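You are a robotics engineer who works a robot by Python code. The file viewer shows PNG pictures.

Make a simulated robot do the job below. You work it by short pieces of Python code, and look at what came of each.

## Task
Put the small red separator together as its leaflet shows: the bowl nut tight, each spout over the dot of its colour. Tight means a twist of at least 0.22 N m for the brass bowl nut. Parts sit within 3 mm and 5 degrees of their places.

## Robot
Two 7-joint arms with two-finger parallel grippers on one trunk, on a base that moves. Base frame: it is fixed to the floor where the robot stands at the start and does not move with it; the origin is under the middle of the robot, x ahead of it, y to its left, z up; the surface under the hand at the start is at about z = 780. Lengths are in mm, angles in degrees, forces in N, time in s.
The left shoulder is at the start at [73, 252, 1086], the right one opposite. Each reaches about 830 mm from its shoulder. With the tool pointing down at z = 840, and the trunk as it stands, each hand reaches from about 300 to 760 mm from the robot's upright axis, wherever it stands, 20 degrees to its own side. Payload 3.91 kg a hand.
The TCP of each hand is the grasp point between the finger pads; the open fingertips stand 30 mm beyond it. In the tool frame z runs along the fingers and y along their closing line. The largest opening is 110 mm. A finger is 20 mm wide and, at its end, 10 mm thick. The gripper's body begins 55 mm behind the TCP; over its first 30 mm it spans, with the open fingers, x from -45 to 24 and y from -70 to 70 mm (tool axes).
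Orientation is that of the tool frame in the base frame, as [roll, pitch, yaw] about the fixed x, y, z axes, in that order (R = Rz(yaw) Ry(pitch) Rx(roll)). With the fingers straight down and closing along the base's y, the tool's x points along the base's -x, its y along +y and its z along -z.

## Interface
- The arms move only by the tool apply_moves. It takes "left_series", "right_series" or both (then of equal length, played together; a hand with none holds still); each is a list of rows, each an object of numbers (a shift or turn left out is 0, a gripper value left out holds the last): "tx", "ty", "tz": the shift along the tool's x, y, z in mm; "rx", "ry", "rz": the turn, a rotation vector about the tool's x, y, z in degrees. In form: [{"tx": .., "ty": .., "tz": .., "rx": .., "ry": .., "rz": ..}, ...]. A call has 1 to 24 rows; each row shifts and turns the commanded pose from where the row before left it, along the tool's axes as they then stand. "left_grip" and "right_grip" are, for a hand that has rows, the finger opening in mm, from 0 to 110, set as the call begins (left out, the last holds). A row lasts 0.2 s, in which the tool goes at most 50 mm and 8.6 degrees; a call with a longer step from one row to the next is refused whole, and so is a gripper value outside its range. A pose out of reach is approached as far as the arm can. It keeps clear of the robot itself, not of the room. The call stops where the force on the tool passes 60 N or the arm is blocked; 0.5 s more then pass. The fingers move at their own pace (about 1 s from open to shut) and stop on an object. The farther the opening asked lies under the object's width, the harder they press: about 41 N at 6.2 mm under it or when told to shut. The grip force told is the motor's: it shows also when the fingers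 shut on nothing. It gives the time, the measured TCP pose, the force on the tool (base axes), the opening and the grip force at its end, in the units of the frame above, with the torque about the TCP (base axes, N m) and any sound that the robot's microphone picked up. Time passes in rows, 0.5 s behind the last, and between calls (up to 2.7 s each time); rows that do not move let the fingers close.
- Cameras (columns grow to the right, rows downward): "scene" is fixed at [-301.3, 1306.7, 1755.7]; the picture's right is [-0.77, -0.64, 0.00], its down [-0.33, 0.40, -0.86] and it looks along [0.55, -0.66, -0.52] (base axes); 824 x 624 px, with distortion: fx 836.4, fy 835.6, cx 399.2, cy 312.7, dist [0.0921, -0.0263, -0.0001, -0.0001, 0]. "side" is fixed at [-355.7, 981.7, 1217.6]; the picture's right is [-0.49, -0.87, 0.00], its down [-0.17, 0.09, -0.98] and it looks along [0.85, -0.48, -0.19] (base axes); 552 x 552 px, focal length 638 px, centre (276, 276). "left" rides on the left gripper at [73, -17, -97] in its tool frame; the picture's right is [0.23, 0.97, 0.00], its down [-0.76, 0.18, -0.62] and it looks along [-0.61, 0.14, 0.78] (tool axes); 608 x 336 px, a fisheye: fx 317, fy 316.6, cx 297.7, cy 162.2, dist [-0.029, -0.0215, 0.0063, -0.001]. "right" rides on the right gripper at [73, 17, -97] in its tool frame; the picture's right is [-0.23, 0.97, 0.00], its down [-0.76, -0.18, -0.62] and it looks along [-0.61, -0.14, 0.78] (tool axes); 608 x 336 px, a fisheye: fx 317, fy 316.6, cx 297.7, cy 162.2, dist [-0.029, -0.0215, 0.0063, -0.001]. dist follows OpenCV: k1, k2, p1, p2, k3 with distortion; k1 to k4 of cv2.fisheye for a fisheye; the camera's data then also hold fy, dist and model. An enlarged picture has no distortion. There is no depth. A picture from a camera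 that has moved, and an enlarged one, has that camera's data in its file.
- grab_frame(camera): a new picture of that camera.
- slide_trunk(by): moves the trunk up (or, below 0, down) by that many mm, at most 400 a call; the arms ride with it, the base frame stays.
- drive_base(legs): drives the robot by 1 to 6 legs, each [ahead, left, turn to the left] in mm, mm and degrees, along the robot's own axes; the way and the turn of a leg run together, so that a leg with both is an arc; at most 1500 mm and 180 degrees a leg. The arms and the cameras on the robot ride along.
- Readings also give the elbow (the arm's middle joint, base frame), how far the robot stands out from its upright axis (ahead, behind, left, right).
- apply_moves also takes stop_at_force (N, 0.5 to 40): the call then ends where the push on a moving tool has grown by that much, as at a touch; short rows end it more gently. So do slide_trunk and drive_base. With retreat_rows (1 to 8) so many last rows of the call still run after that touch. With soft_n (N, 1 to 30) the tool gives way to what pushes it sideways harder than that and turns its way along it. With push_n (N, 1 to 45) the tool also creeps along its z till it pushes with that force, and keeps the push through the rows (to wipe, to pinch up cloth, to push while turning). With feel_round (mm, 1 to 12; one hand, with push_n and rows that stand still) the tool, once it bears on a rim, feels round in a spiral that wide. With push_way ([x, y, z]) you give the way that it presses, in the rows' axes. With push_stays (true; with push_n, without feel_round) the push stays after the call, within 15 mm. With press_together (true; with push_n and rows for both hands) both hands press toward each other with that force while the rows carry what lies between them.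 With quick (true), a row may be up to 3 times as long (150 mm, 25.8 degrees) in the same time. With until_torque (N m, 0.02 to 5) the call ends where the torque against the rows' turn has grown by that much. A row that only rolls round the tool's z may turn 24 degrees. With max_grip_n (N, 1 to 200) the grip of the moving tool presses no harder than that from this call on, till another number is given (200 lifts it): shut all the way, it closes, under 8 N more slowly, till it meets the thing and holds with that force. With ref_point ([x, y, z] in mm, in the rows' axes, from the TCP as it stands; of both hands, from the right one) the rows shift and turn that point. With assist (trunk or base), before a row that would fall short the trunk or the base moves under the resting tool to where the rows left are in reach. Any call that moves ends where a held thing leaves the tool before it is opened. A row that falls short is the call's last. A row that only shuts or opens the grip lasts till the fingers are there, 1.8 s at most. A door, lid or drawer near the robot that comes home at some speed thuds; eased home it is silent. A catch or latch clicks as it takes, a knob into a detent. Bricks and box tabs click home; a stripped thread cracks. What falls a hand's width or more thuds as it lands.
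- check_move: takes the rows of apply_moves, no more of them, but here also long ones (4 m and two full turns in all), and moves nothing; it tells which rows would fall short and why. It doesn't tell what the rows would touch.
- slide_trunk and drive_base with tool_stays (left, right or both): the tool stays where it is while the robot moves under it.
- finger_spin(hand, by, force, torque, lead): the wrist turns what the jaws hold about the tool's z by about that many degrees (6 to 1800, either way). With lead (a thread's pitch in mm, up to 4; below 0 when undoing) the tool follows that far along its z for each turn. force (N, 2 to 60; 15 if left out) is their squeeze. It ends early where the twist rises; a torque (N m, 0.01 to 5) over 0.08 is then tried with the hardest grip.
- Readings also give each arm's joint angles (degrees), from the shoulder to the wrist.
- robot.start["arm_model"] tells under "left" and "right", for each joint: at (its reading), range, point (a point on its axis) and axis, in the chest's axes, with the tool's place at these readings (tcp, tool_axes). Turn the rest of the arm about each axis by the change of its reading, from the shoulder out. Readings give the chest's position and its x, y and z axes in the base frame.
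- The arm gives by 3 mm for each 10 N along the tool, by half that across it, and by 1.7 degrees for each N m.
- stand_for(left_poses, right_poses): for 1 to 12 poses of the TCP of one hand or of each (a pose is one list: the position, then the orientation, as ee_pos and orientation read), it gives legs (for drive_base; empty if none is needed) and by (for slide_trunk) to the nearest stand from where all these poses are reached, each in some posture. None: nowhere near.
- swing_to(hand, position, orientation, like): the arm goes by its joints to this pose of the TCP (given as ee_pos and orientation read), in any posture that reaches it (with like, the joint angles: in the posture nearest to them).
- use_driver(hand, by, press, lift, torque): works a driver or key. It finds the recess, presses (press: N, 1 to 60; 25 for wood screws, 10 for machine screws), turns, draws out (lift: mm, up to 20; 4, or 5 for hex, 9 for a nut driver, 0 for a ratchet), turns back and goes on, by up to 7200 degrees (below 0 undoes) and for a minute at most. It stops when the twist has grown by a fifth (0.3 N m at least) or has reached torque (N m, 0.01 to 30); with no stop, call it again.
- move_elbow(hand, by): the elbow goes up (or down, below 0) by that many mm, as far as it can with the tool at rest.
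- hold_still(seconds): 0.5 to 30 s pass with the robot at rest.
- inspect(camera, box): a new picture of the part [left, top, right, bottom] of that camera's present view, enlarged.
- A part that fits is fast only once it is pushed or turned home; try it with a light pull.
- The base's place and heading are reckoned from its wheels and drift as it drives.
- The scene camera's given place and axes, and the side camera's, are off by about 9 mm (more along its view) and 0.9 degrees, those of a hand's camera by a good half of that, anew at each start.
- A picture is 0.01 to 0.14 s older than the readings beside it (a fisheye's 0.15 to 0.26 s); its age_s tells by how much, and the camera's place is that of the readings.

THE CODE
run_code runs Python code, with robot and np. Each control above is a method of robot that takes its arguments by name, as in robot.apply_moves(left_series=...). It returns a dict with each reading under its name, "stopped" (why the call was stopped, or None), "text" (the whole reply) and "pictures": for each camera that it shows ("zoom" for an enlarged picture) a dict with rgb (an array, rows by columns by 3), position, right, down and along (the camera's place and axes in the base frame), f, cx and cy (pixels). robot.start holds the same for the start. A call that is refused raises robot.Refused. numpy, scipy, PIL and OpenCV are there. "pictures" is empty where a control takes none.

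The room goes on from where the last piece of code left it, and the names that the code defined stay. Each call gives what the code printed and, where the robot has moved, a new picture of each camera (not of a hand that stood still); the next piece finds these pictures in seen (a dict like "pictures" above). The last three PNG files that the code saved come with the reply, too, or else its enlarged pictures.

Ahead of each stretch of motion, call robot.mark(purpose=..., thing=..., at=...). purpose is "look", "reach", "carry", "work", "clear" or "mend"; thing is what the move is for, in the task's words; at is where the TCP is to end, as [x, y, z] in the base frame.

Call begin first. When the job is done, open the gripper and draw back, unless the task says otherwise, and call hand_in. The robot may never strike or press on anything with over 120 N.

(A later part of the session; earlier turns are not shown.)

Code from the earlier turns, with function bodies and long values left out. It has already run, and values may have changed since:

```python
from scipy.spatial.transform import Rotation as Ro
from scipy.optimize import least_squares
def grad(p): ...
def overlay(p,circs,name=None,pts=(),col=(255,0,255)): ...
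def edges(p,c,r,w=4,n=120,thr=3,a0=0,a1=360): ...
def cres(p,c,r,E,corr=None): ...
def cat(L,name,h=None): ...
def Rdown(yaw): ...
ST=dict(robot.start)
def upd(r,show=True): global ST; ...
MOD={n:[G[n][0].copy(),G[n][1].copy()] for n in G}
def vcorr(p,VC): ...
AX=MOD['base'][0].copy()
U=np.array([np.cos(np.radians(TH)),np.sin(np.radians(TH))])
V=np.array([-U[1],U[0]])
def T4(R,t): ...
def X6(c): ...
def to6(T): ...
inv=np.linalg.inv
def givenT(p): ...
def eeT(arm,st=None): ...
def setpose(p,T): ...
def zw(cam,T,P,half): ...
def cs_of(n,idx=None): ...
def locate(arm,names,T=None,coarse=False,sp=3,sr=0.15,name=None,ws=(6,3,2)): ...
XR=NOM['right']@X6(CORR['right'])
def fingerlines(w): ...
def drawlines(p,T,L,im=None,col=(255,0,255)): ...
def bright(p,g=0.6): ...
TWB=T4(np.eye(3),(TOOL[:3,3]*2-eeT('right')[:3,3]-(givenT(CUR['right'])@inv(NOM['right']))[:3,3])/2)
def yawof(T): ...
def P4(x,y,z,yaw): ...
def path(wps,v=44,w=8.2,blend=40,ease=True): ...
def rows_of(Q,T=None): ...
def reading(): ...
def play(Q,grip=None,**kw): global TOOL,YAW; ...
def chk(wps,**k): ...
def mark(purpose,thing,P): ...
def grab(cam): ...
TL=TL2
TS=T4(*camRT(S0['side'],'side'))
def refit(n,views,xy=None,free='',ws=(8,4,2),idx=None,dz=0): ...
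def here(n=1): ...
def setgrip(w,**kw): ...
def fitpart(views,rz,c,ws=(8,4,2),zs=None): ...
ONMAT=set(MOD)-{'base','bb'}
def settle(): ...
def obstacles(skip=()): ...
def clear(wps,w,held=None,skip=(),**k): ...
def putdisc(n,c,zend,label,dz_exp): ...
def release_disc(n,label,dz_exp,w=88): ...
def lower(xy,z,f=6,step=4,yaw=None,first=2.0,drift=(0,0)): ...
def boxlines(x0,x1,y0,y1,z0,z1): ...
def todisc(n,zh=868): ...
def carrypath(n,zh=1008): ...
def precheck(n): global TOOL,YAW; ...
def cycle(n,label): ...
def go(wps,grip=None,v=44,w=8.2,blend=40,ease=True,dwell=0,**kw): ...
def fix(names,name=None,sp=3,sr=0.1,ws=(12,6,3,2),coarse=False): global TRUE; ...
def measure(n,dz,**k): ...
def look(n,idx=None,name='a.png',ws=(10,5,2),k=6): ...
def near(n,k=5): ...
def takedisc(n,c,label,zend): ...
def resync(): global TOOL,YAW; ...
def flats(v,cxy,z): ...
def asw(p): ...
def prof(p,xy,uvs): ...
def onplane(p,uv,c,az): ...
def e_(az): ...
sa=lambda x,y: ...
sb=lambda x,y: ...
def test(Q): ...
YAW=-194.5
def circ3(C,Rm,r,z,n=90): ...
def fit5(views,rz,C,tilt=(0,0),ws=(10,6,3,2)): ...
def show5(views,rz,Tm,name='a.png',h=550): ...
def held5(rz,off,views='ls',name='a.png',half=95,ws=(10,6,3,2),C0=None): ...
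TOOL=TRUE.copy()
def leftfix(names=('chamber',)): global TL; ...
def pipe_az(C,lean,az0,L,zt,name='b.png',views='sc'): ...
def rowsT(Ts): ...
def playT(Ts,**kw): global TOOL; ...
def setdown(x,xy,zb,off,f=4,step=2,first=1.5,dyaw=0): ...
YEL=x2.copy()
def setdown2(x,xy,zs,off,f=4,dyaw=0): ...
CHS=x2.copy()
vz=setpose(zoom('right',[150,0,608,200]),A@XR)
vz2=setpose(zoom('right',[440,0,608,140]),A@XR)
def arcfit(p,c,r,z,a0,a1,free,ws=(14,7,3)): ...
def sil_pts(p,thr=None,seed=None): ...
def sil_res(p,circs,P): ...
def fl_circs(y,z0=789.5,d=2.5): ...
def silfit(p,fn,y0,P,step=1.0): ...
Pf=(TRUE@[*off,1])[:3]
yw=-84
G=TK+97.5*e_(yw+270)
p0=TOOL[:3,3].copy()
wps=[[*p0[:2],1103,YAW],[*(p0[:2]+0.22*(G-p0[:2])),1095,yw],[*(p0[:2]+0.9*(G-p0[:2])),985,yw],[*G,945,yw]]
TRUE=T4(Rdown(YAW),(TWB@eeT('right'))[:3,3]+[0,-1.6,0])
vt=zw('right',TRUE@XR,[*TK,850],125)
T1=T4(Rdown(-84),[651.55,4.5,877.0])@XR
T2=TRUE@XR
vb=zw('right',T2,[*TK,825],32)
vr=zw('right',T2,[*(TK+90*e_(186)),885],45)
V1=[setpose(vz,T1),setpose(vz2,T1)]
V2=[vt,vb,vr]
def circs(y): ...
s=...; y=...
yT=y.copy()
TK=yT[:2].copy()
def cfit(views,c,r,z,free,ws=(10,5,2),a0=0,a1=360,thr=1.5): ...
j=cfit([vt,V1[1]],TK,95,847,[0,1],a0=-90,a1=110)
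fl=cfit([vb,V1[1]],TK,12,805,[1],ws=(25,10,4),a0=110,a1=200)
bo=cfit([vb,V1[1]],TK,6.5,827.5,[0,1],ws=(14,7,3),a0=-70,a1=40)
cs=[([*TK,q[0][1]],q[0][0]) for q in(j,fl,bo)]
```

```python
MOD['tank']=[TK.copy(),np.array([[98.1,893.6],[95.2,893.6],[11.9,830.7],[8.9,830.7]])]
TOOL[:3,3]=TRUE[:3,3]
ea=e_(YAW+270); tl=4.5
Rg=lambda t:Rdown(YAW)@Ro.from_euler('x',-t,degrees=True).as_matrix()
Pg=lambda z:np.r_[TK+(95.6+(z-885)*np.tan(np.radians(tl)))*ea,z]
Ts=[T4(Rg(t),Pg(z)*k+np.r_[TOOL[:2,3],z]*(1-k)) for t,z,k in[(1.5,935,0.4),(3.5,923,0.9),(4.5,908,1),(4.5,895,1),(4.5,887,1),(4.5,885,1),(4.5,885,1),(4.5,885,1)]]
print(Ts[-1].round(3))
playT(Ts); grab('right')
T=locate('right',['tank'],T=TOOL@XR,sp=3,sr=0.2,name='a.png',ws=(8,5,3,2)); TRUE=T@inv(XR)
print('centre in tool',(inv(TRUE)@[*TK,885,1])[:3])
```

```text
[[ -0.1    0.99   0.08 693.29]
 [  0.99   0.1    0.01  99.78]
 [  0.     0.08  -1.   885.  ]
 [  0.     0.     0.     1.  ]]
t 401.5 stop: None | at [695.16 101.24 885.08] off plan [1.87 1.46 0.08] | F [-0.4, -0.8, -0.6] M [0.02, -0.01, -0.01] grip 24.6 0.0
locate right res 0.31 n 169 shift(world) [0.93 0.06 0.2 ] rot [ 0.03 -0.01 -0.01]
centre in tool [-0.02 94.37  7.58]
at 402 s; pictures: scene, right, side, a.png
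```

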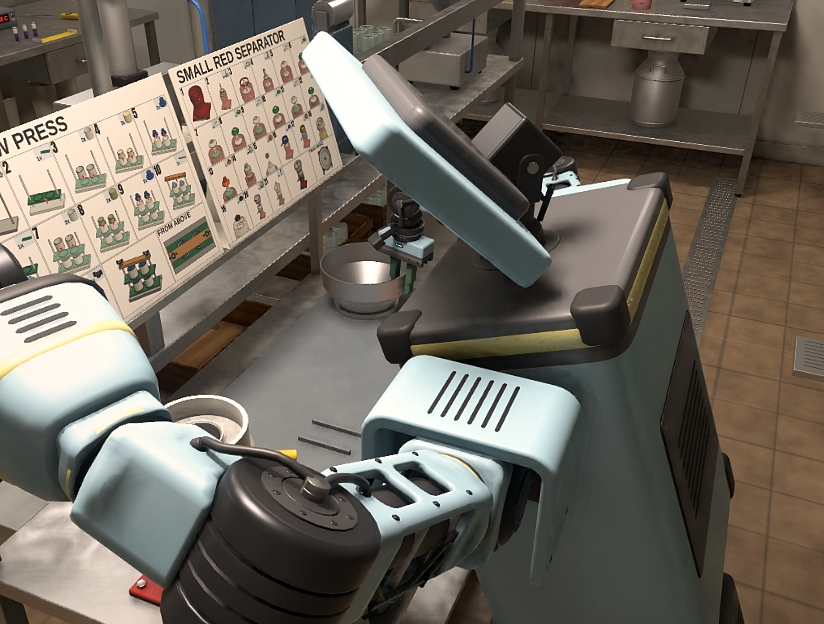

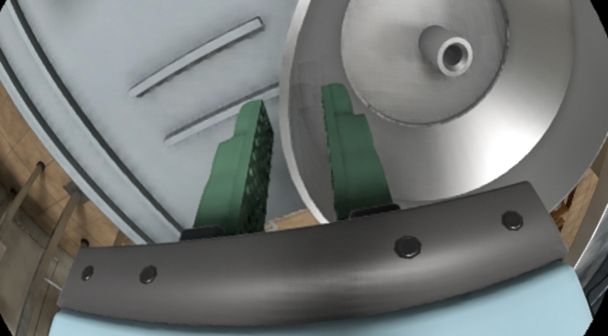

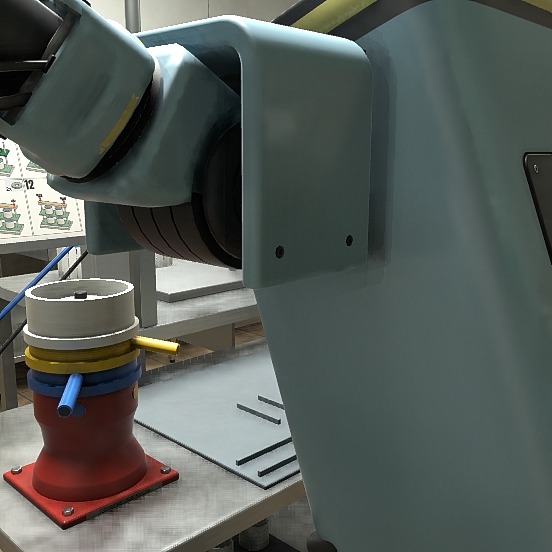

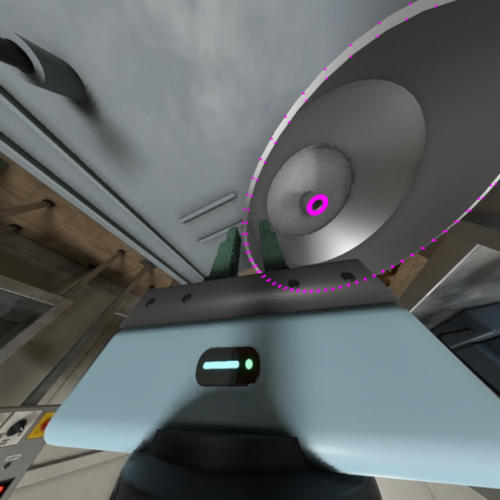

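```python
TOOL[:3,3]=TRUE[:3,3]
setgrip(0,max_grip_n=200); settle(); grab('right')
RZT=MOD['tank'][1]-[0,789.5]
def inhand(rz,C0,name='a.png',extra=None):
    T=TOOL@XR
    vs=[zw('right',T,np.array(C0)+[0,0,70],130),zw('right',T,np.array(C0)+[0,0,38],25)]; vs=[v for v in vs if v is not None]
    x,Tm,e,m=fit5(vs,rz,C0,ws=(8,5,3,2)); show5(vs,rz,Tm,name); print(x,e,m); return inv(TOOL)@Tm
HT=inhand(RZT,[*TK,789.5]); off=HT[:3,3].copy(); print(off)
W_=lambda u,v,z:np.r_[AX+(u-664)*U+(v-653)*V,z]
dT=-(TOOL[:3,:3]@off)
cw=[np.r_[TK,828],W_(730,-25,925),W_(690,400,1064),np.r_[AX,1060]]
wps=[[*(q+dT),YAW] for q in cw]
Q=path(wps,blend=35); Rt=TOOL[:3,:3].copy(); Ts=[T4(Rt,q[:3]) for q in Q]; print(len(Q))
for q in Q:
    b=q[:3]-dT; print(round((b[:2]-AX)@U+664+98),round((b[:2]-AX)@V+653),round(b[2]),round(b[2]+104),'| plug dist',round(np.linalg.norm(b[:2]-MOD['plug'][0])),round(np.linalg.norm(q[:2]-MOD['plug'][0])),round(q[2]-30))
print(robot.check_move(right_series=rowsT(Ts[-24:]))['text'])
```

```text
t 402.3 stop: None grip 3.1 41.0 F [0.1, -1.5, 1.0] M [0.11, -0.18, -0.24]
[787.31 111.1  788.97  -0.36   0.25] 0.2496939363721703 499
[  1.42  85.94 103.25]
23
885 -110 806 910 | plug dist 268 201 872
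879 -102 836 940 | plug dist 258 191 902
863 -78 866 970 | plug dist 230 162 932
846 -52 895 999 | plug dist 200 132 961
831 -23 921 1025 | plug dist 169 99 987
824 15 938 1042 | plug dist 143 62 1004
820 55 951 1055 | plug dist 125 32 1017
817 95 964 1068 | plug dist 118 37 1030
813 135 977 1081 | plug dist 125 70 1043
809 175 990 1094 | plug dist 143 108 1057
805 215 1003 1107 | plug dist 169 147 1070
802 255 1016 1120 | plug dist 200 187 1083
798 295 1030 1134 | plug dist 234 227 1096
794 335 1043 1147 | plug dist 269 267 1109
790 375 1056 1160 | plug dist 306 307 1122
786 416 1063 1167 | plug dist 344 348 1129
782 458 1063 1167 | plug dist 384 390 1129
778 500 1062 1166 | plug dist 424 432 1129
773 542 1062 1166 | plug dist 465 474 1128
769 584 1061 1165 | plug dist 506 516 1127
765 619 1061 1165 | plug dist 541 552 1127
763 643 1060 1164 | plug dist 563 575 1126
762 653 1060 1164 | plug dist 573 586 1126
every row is in reach
at 403 s; pictures: scene, right, side, a.png
```

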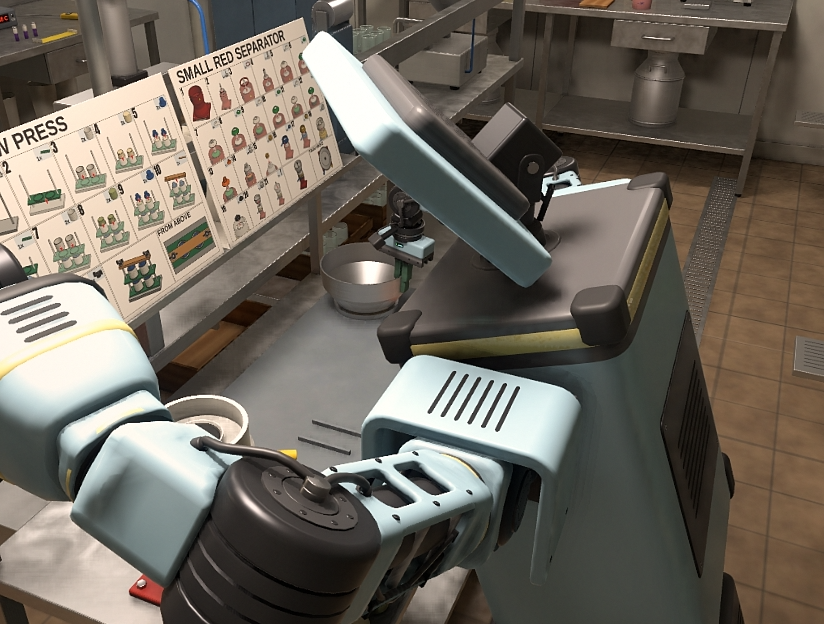

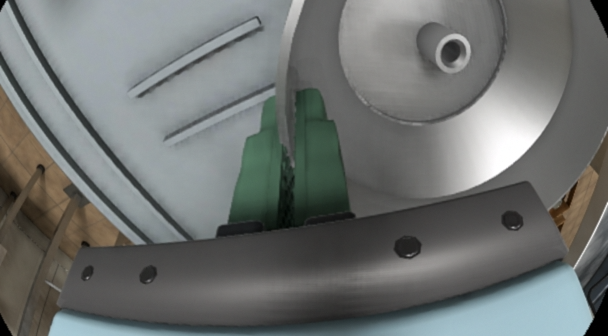

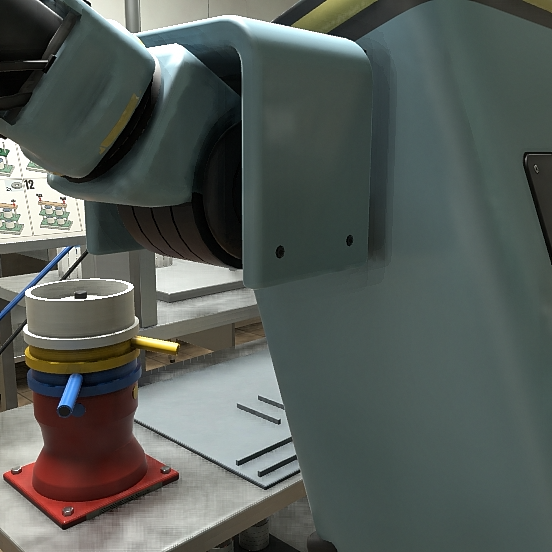

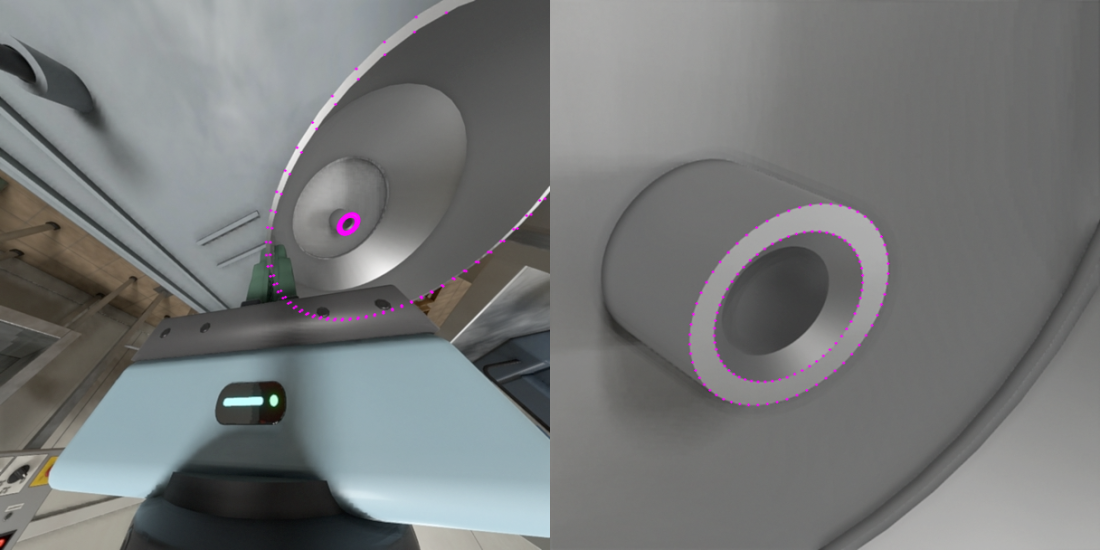

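```python
mark('carry','tank',np.r_[AX,1038.5]+dT)
r=playT([T4(Rt,TOOL[:3,3]+[0,0,6])]+Ts[:2]+[Ts[1]]*2); grab('right')
HT2=inhand(RZT,(TOOL@[*off,1])[:3]); d=to6(inv(HT)@HT2); print('shift in hand',d)
if np.abs(d[3:]).max()<3 and not r['stopped']:
    off=HT2[:3,3].copy()
    p0=TOOL[:3,3]
    cw=[W_(730,-25,927),W_(690,400,1070),np.r_[AX,1064]]
    wps=[[*(q+dT),YAW] for q in cw]
    Q=path(wps,blend=35,v=46); print(len(Q))
    Ts=[T4(Rt,q[:3]) for q in Q]; Ts=(Ts+[Ts[-1]]*3)[:24] if len(Ts)<=24 else None
    playT(Ts); settle(); ONMAT.discard('tank')
    grab('left'); grab('side'); grab('right')
```

```text
t 404.0 stop: None | at [688.16 107.84 930.88] off plan [ 2.08  1.41 -0.83] | F [0.4, 0.1, -4.2] M [-0.06, 0.34, 0.0] grip 3.1 41.4
[778.87 117.8  835.13  -0.43   0.46] 0.2510984743338592 494
shift in hand [-0.32  0.16 -0.38 -0.08  0.21  0.  ]
21
t 408.9 stop: None | at [ 363.46  799.94 1163.98] off plan [-0.71  0.71  3.78] | F [0.0, 0.6, -3.4] M [-0.01, 0.35, 0.02] grip 3.1 40.7
at 409 s; pictures: scene, right, side, a.png
```

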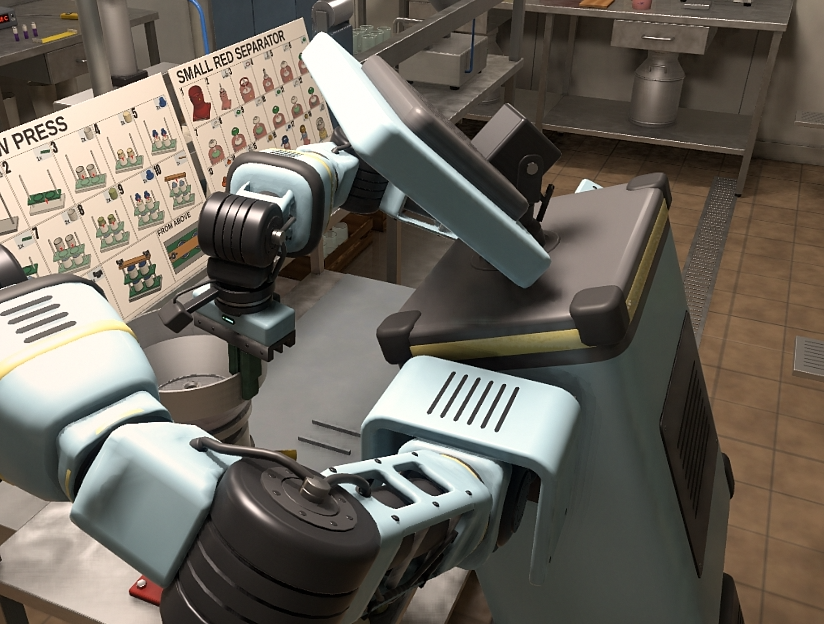

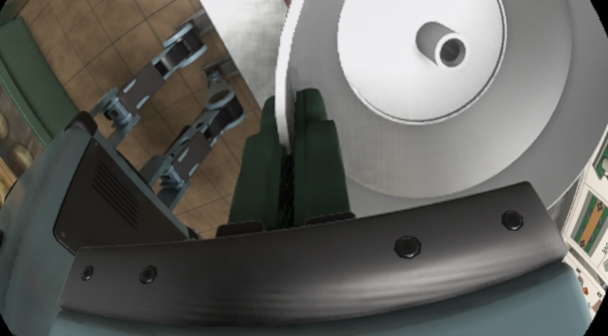

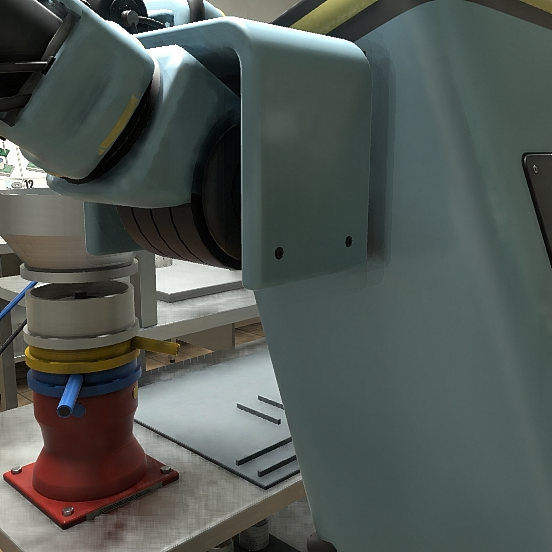

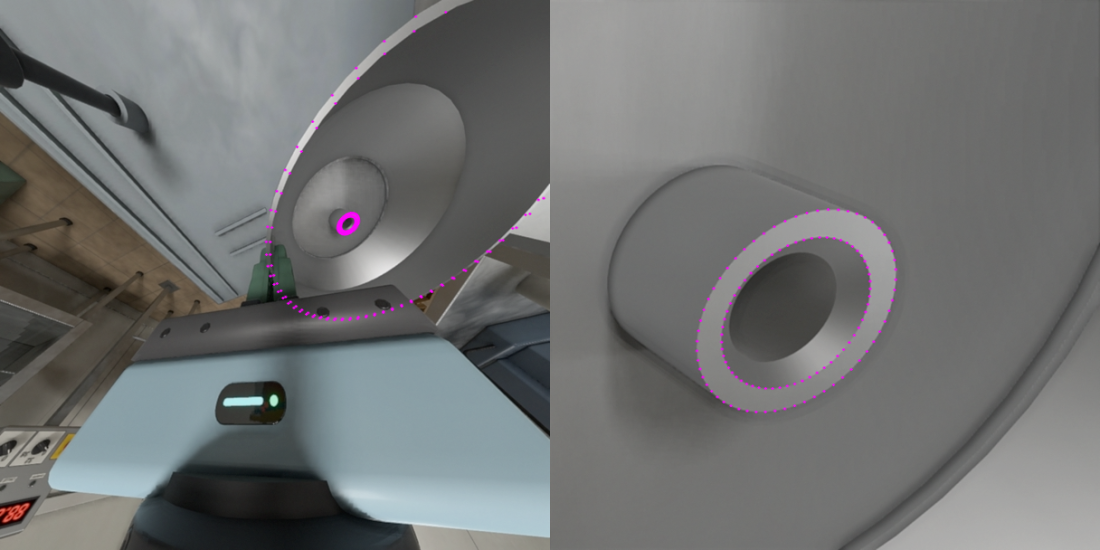

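```python
RZT2=np.vstack([RZT,[[71.2,11.8],[71.2,0]]])
C0=(TOOL@[*off,1])[:3]+[0,-1,3.3]
vl=zw('left',TL,C0+[0,0,20],150); vs_=zw('side',TS,C0+[0,0,5],95)
cs=[(C0+[0,0,z],r) for r,z in RZT2]+[([*CHS[:2],CHS[2]+z],r) for r,z in[(66,57.8),(71.2,11.8)]]
cat([overlay(bright(vl,0.8),cs),overlay(bright(vs_,0.8),cs)],'a.png',h=650)
print(np.round(TWB@eeT('right'),4),np.round(TOOL,4),ST['left_ee_pos'])
```

```text
[[  -0.1     0.99    0.08  363.46]
 [   0.99    0.1     0.02  799.74]
 [   0.01    0.08   -1.   1163.88]
 [   0.      0.      0.      1.  ]] [[  -0.1     0.99    0.08  364.17]
 [   0.99    0.1     0.01  799.22]
 [   0.      0.08   -1.   1160.19]
 [   0.      0.      0.      1.  ]] [280.0, 1094.6, 1233.5]
at 409 s; pictures: a.png
```

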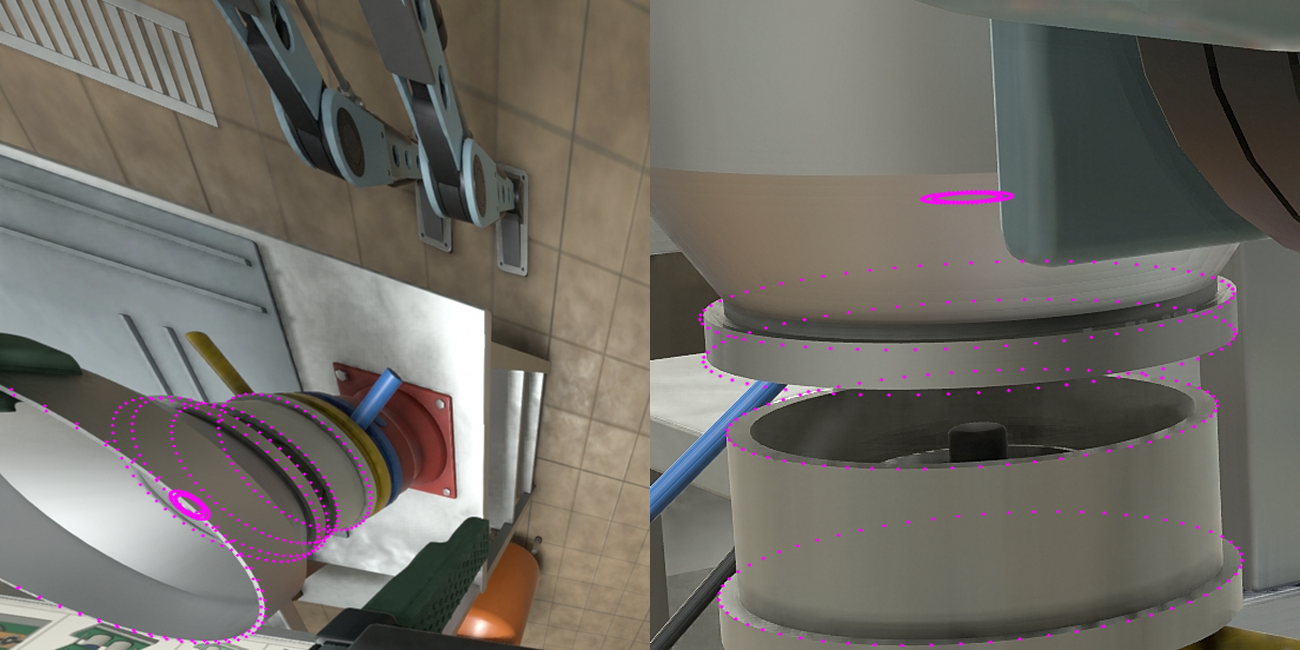

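```python
def arc_obs(p,c,r,w,vis='near',span=80,n=90,thr=3):
    t=givenT(p)[:3,3]; az=np.degrees(np.arctan2(t[1]-c[1],t[0]-c[0]))
    if vis=='near': return edges(p,c,r,w,n=n,thr=thr,a0=az-span,a1=az+span)
    return edges(p,c,r,w,n=n*2,thr=thr)
def refit_cam(cam,T,rings,P,half,ws=(6,3,2)):
    v=zw(cam,T,P,half); d=np.zeros(3)
    for w in ws:
        q=setpose(v,T4(T[:3,:3],T[:3,3]+d)); obs=[(np.array(c),r,arc_obs(q,np.array(c),r,w)) for c,r in rings]
        def f(d): 
            q=setpose(v,T4(T[:3,:3],T[:3,3]+d)); return np.concatenate([cres(q,c,r,E) for c,r,E in obs if len(E)>5]+[d*0.3])
        s=least_squares(f,d,loss='cauchy',f_scale=max(0.6,w/5)); d=s.x
    print(cam,'shift',d,np.median(np.abs(s.fun)),len(s.fun)); return T4(T[:3,:3],T[:3,3]+d),v
rings=[([*CHS[:2],CHS[2]+57.8],65.96),([*CHS[:2],CHS[2]+11.8],71.2),([*YEL[:2],YEL[2]+11.8],71.2),([*MOD['blueS'][0],928.5+11.8],71.2)]
TL2,v1=refit_cam('left',TL,rings,[*AX,1010],95)
TS2,v2=refit_cam('side',TS,rings,[*AX,1010],95)
def tankfit(C0,lean=(0,0),ws=(10,6,3,2),TLx=None,name='a.png'):
    TLx=TL2 if TLx is None else TLx
    vs=[zw('left',TLx,C0+[0,0,5],85),zw('side',TS2,C0+[0,0,5],85),zw('left',TLx,C0+[0,0,100],125)]
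    for p in vs: grad(p)
    x=np.r_[C0,lean].astype(float); x0=x.copy(); Tm=lambda x:T4(Ro.from_rotvec(np.radians([x[3],x[4],0])).as_matrix(),x[:3])
    sets=[(0,71.2,0,'near'),(0,71.2,11.8,'near'),(1,71.2,0,'near'),(1,71.2,11.8,'near'),(2,98.0,104,'all'),(2,95.0,104,'all')]
    for w in ws:
        obs=[(vs[i],r,z,arc_obs(setpose(vs[i],inv(Tm(x))@givenT(vs[i])),np.array([0,0,z]),r,w if i<2 else w/2,vis,span=88)) for i,r,z,vis in sets]
        obs=[o for o in obs if len(o[3])>6]
        def f(x):
            Ti=inv(Tm(x)); return np.concatenate([cres(setpose(p,Ti@givenT(p)),np.array([0,0,z]),r,E)*(1 if r<90 else 0.6) for p,r,z,E in obs]+[(x-x0)*0.1])
        s=least_squares(f,x,loss='cauchy',f_scale=max(0.6,w/5)); x=s.x
    print('off axis',x[:2]-AX,'bottom %.2f'%x[2],'lean',x[3:],'res %.2f n %d'%(np.median(np.abs(s.fun)),(np.abs(s.fun)<1).sum()))
    show5(vs,np.array([[71.2,0],[71.2,11.8],[98,104],[95,104]]),Tm(x),name,h=520); return x
x=tankfit(C0+[0.5,0,1])
grab('right'); HT3=inhand(RZT,(TOOL@[*off,1])[:3],name='b.png')
A=TWB@eeT('right'); print('by arm:',(A@HT3)[:3,3]-[*AX,0],np.degrees(Ro.from_matrix((A@HT3)[:3,:3]).as_rotvec()))
```

```text
left shift [ 0.04  0.4  -0.36] 0.22286815571127833 233
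side shift [-0.55 -0.04  0.1 ] 0.23520106854980835 307
off axis [-0.98 -1.58] bottom 1068.03 lean [0.13 0.41] res 0.46 n 329
[ 456.89  810.7  1063.57   -0.5     0.52] 0.24821832293625387 432
by arm: [  -1.      1.47 1067.44] [-0.09  0.47  0.  ]
at 409 s; pictures: a.png, b.png
```

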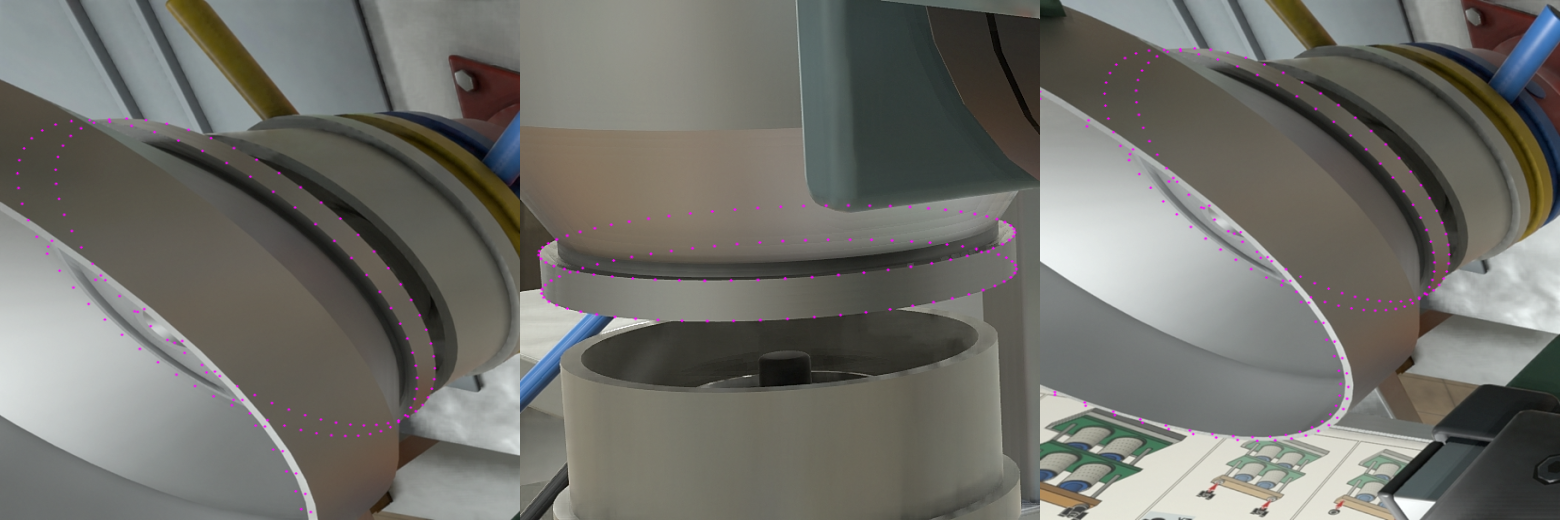

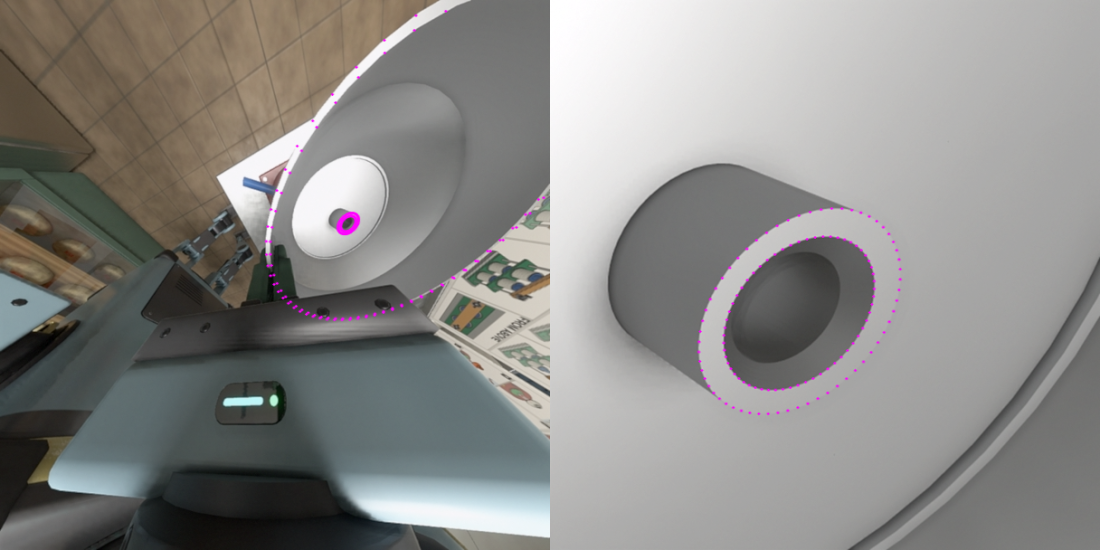

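```python
off=HT3[:3,3].copy()
x[1]+=0.2
def setdown3(x,xy,zs,off,**kw):
    TOOL[:3,3]=x[:3]-TOOL[:3,:3]@off
    R=Ro.from_rotvec(np.radians([x[3],x[4],0])).as_matrix().T@TOOL[:3,:3]
    return playT([T4(R,np.r_[xy,z]-R@off) for z in zs],**kw)
setdown3(x,AX+[0.1,-0.1],[1064,1058,1053,1050,1049.5,1049.5],off)
grab('left'); grab('side')
TL2,v1=refit_cam('left',TL2,rings[1:],[*AX,1000],95)
x=tankfit((TOOL@[*off,1])[:3],ws=(8,5,3,2))
```

```text
t 410.7 stop: None | at [ 364.16  800.44 1145.08] off plan [ 0.19  1.36 -0.4 ] | F [0.6, 0.5, -3.8] M [-0.05, 0.32, 0.02] grip 3.1 40.8
left shift [ 0.24 -0.2  -0.56] 0.24029096465173377 224
off axis [0.57 0.22] bottom 1048.49 lean [0.1  0.69] res 0.29 n 391
at 411 s; pictures: scene, right, side, a.png
```

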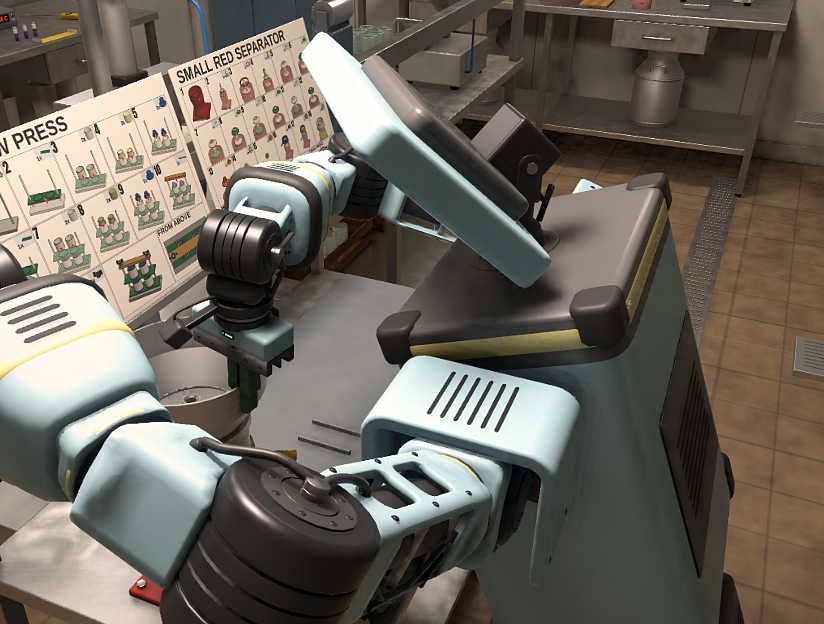

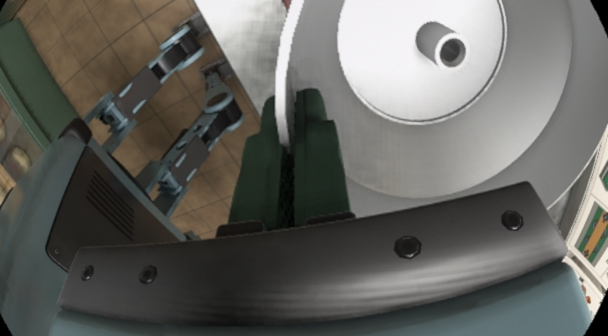

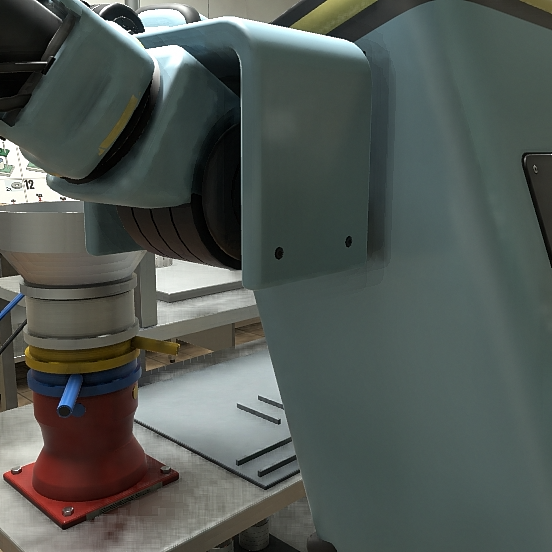

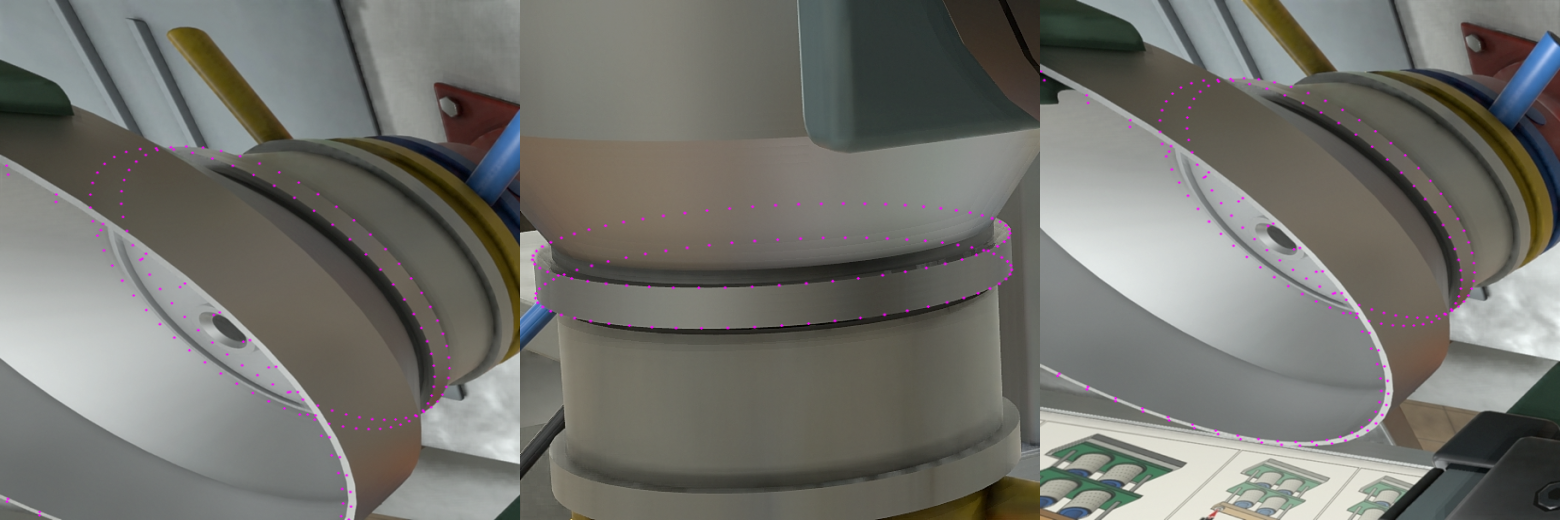

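```python
A=TWB@eeT('right'); la=np.degrees(Ro.from_matrix((A@HT3)[:3,:3]).as_rotvec()); print('by arm:',(A@HT3)[:3,3]-[*AX,0],la)
x[3:]=0.7*la[:2]+0.3*x[3:]; x[:2]-=[0.15,0]
setdown3(x,CHS[:2]+[0.3,0.05],[1047,1045,1043,1041,1039.5,1038,1036.7,1035.5],off,stop_at_force=5)
settle(); print(ST['right_mean force'],ST['right_moment'])
grab('left'); grab('side')
TL2,v1=refit_cam('left',TL2,rings[1:],[*AX,1000],95)
x=tankfit(np.r_[AX,1038.5],ws=(8,5,3,2))
```

```text
by arm: [  -0.06    1.52 1048.79] [-0.38  0.34 -0.1 ]
t 413.0 stop: stopped in row 8 (right hand): the force on the tool changed by as much as was asked; the commanded pose now lies on the row's line, as far along as the tool got | at [ 364.46  799.64 1134.28] off plan [1.42 0.9  3.57] | F [1.0, -0.4, -3.2] M [-0.02, 0.26, -0.02] grip 3.1 41.2
[0.74, 0.21, -2.3] [-0.1, 0.26, 0.03]
left shift [ 0.1  -0.13 -0.04] 0.24069775408126914 240
off axis [ 0.75 -0.38] bottom 1038.36 lean [0.23 0.13] res 0.29 n 409
at 414 s; pictures: scene, right, side, a.png
```

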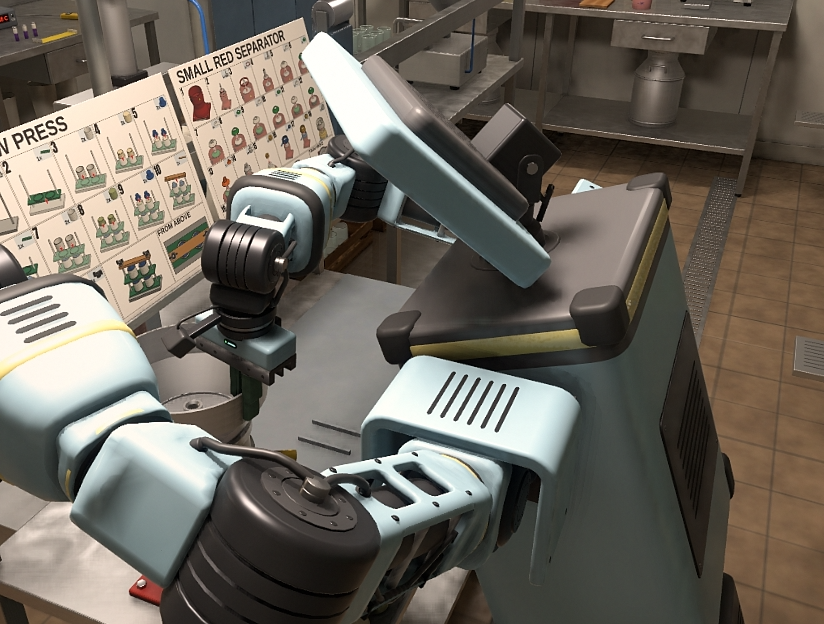

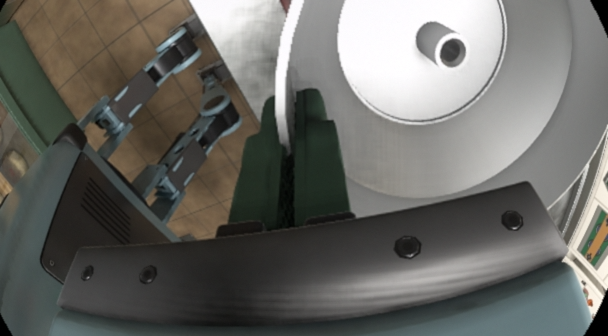

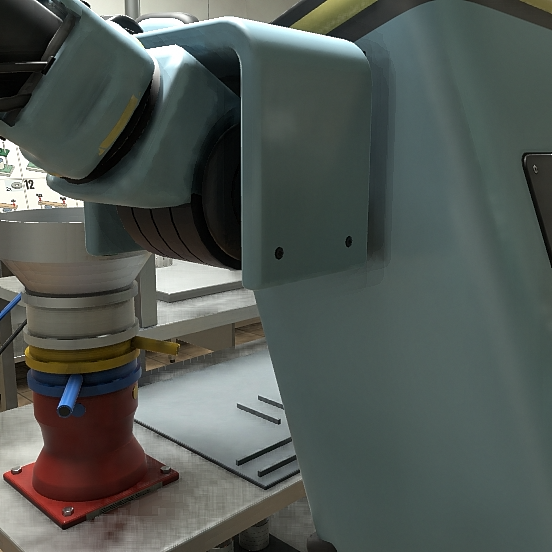

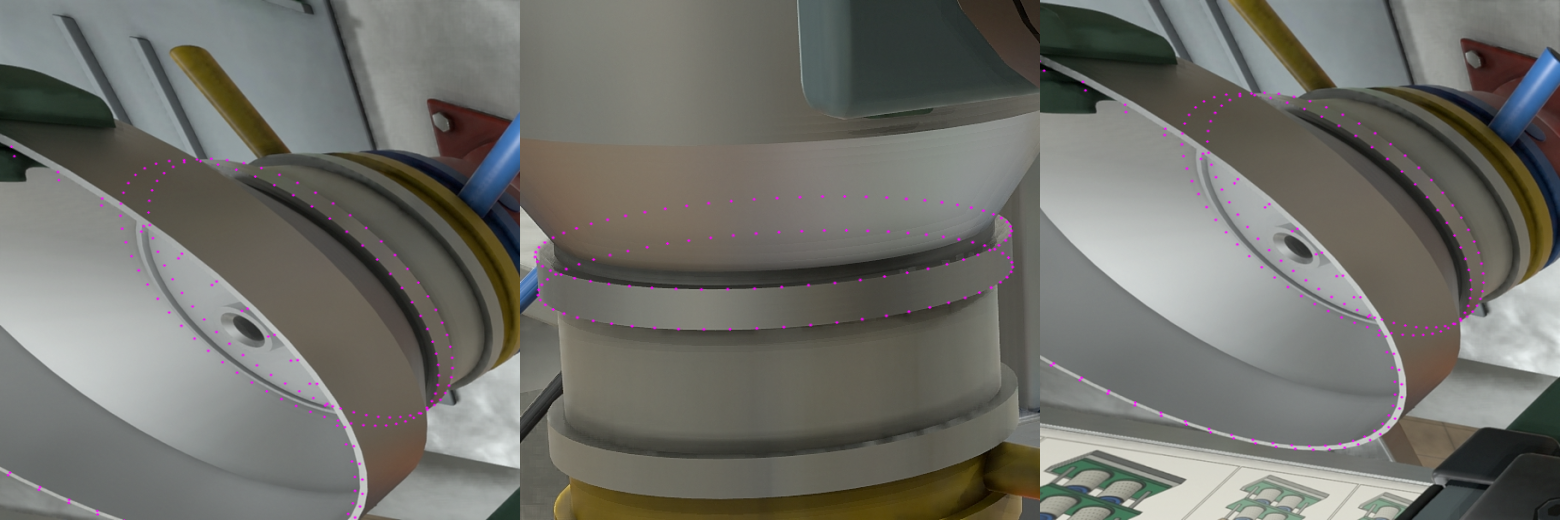

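```python
TOOL[:3,3]=x[:3]-TOOL[:3,:3]@off
mark('clear','tank',[TOOL[0,3],TOOL[1,3],1190])
setgrip(24); settle(); grab('left'); grab('side'); grab('right')
x2=tankfit(x[:3],ws=(6,3,2)); TKS=x2.copy()
HT4=inhand(RZT,(TOOL@[*off,1])[:3],name='b.png'); print(to6(inv(HT3)@HT4))
STACK=[(72,1050.5),(98.5,1142.6)]
PL=MOD['plug'][0]; p0=TOOL[:3,3].copy()
for yw in(-84,-60,-110):
    E=AX+115*e_(-78)
    print(yw,test([[*p0[:2],1190,YAW],[*(0.7*p0[:2]+0.3*PL),1185,YAW],[*PL,960,yw],[*PL,892,yw],[*PL,950,yw],[*(E*0.6+PL*0.4),1180,yw],[*E,1262,yw],[*(AX+80*e_(-78)),1262,yw],[*AX,1215,yw],[*AX,1150,yw],[*AX,1225,yw]]))
```

```text
t 414.1 stop: None grip 23.8 0.0 F [0.2, -0.3, 0.0] M [-0.01, 0.02, -0.01]
off axis [ 0.99 -0.43] bottom 1038.02 lean [0.09 0.35] res 0.26 n 405
[ 457.37  809.4  1038.17   -0.46   -0.22] 0.25118842755402904 438
[-0.67 -0.65 -0.18 -0.06  0.11  0.01]
-84 right hand would fall short: row 11 (row 11: the arm would meet the robot's body; short by 13.0 mm and 0.0 degrees; the last pose is in reach with the trunk moved by 50.0 mm; with assist the robot looks for a place from which the rows are in reach)
-60 right hand would fall short: row 11 (row 11: the arm would meet the robot's body; short by 13.0 mm and 0.0 degrees; the last pose is in reach with the trunk moved by 50.0 mm; with assist the robot looks for a place from which the rows are in reach)
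-110 right hand would fall short: row 11 (row 11: the arm would meet the robot's body; short by 19.0 mm and 0.0 degrees; the last pose is in reach with the trunk moved by 50.0 mm; with assist the robot looks for a place from which the rows are in reach)
at 415 s; pictures: scene, right, side, a.png, b.png
```

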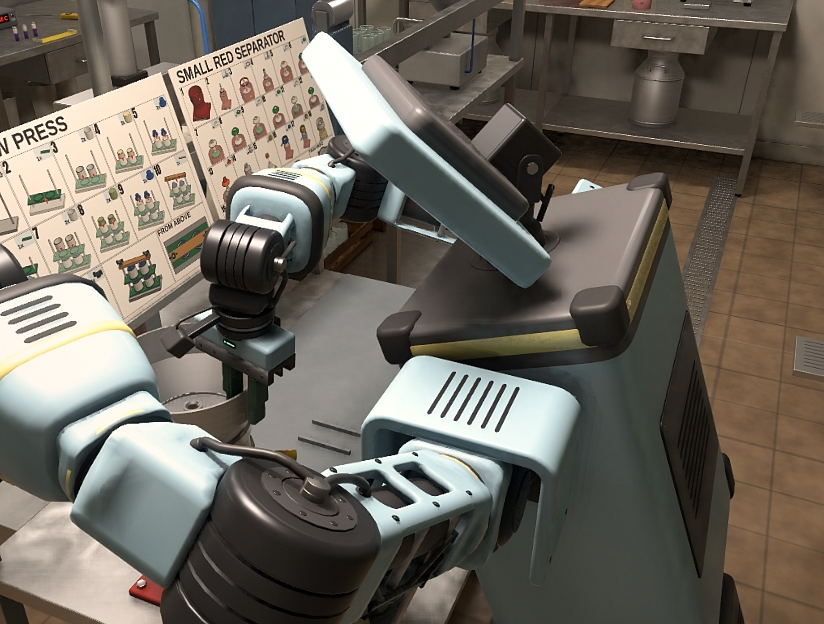

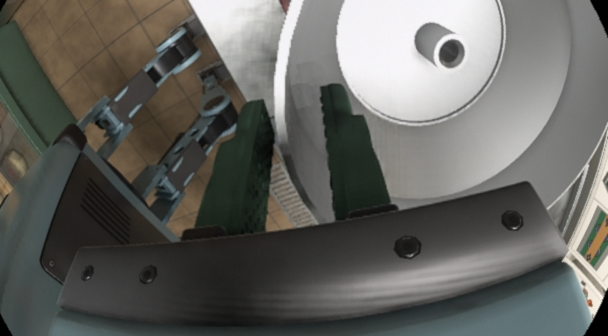

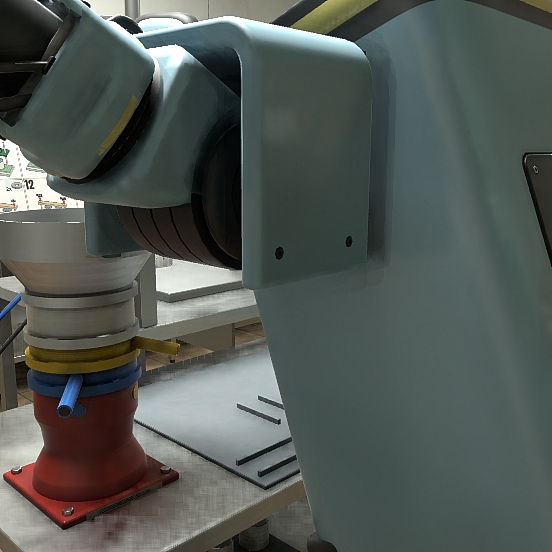

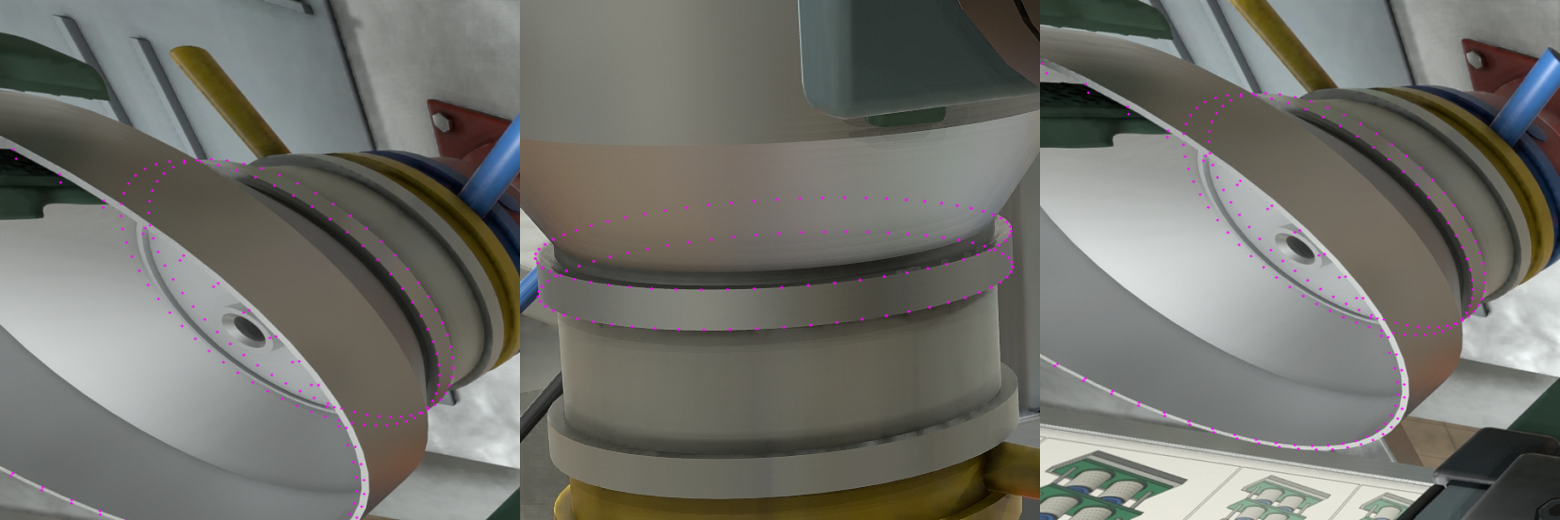

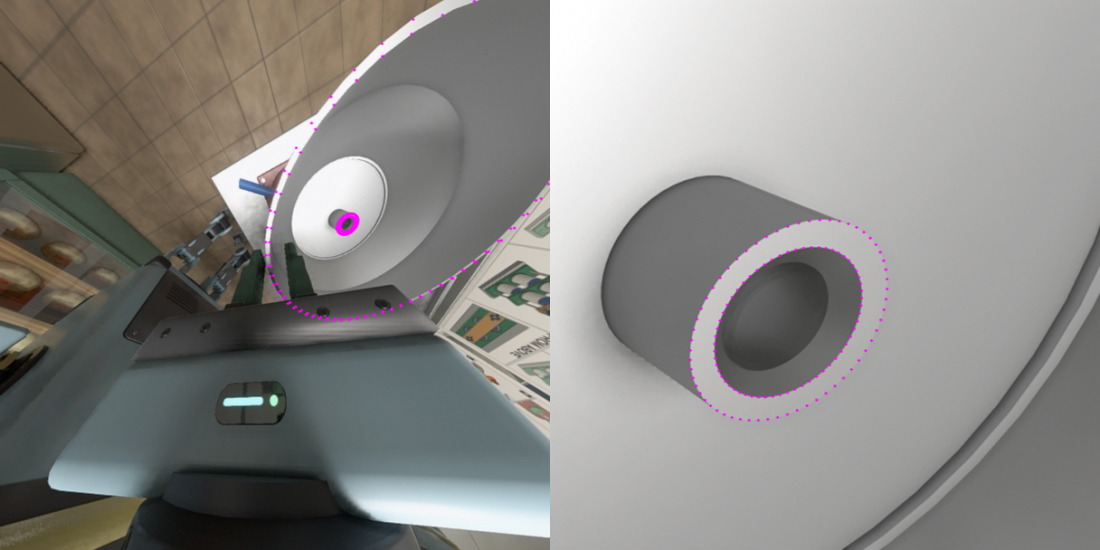

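```python
print(ST['trunk travel left (down, up)'], ST['chest position'])
A0=TWB@eeT('right'); L0=TWB@eeT('left')
by=min(58,ST['trunk travel left (down, up)'][1]-2); print(by)
if by>=48:
    r=upd(robot.slide_trunk(by=by),False); print(r['text'])
    A1=TWB@eeT('right'); L1=TWB@eeT('left'); print(to6(inv(A0)@A1),A1[:3,3]-A0[:3,3],L1[:3,3]-L0[:3,3])
```

```text
[-451.0, 64.0] [91.3, 564.4, 1200.7]
58
t: 415.9
left_ee_pos: [282.6, 1094.6, 1290.6]
left_orientation: [179.9, -0.1, -162.7]
left_wrist_force: [0.4, 1.3, 0.4]
left_moment: [-0.01, 0.01, 0.03]
left_grip_width: 110.2
left_grip_force: 0.1
left_joint angles: [-1.0, 123.7, 21.5, 97.7, 124.3, -94.1, 18.4]
left_elbow: [-25.1, 1077.2, 1441.8]
right_ee_pos: [363.2, 796.9, 1188.3]
right_orientation: [174.6, -0.2, 96.1]
right_wrist_force: [0.2, 0.8, -0.2]
right_moment: [0.04, 0.02, -0.02]
right_grip_width: 23.8
right_grip_force: 0.0
right_joint angles: [115.4, -10.3, -86.3, 79.8, -79.2, 94.3, 12.0]
right_elbow: [413.4, 496.5, 1350.3]
trunk travel left (down, up): [-509.0, 6.0]
robot x, y, heading: [66.0, 557.3, 17.4]
stands out: [414.0, 280.0, 599.0, 316.0]
chest position: [54.4, 553.1, 1257.9]
chest axes: [[0.9446, 0.2925, -0.1492], [-0.2959, 0.9552, -0.0002], [0.1424, 0.0443, 0.9888]]
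[ -0.66   5.84 -56.3   -0.    -0.    -0.  ] [ 0.6 -0.8 56.6] [ 2.8  0.2 57.1]
at 416 s; pictures: scene, right, left, side
```

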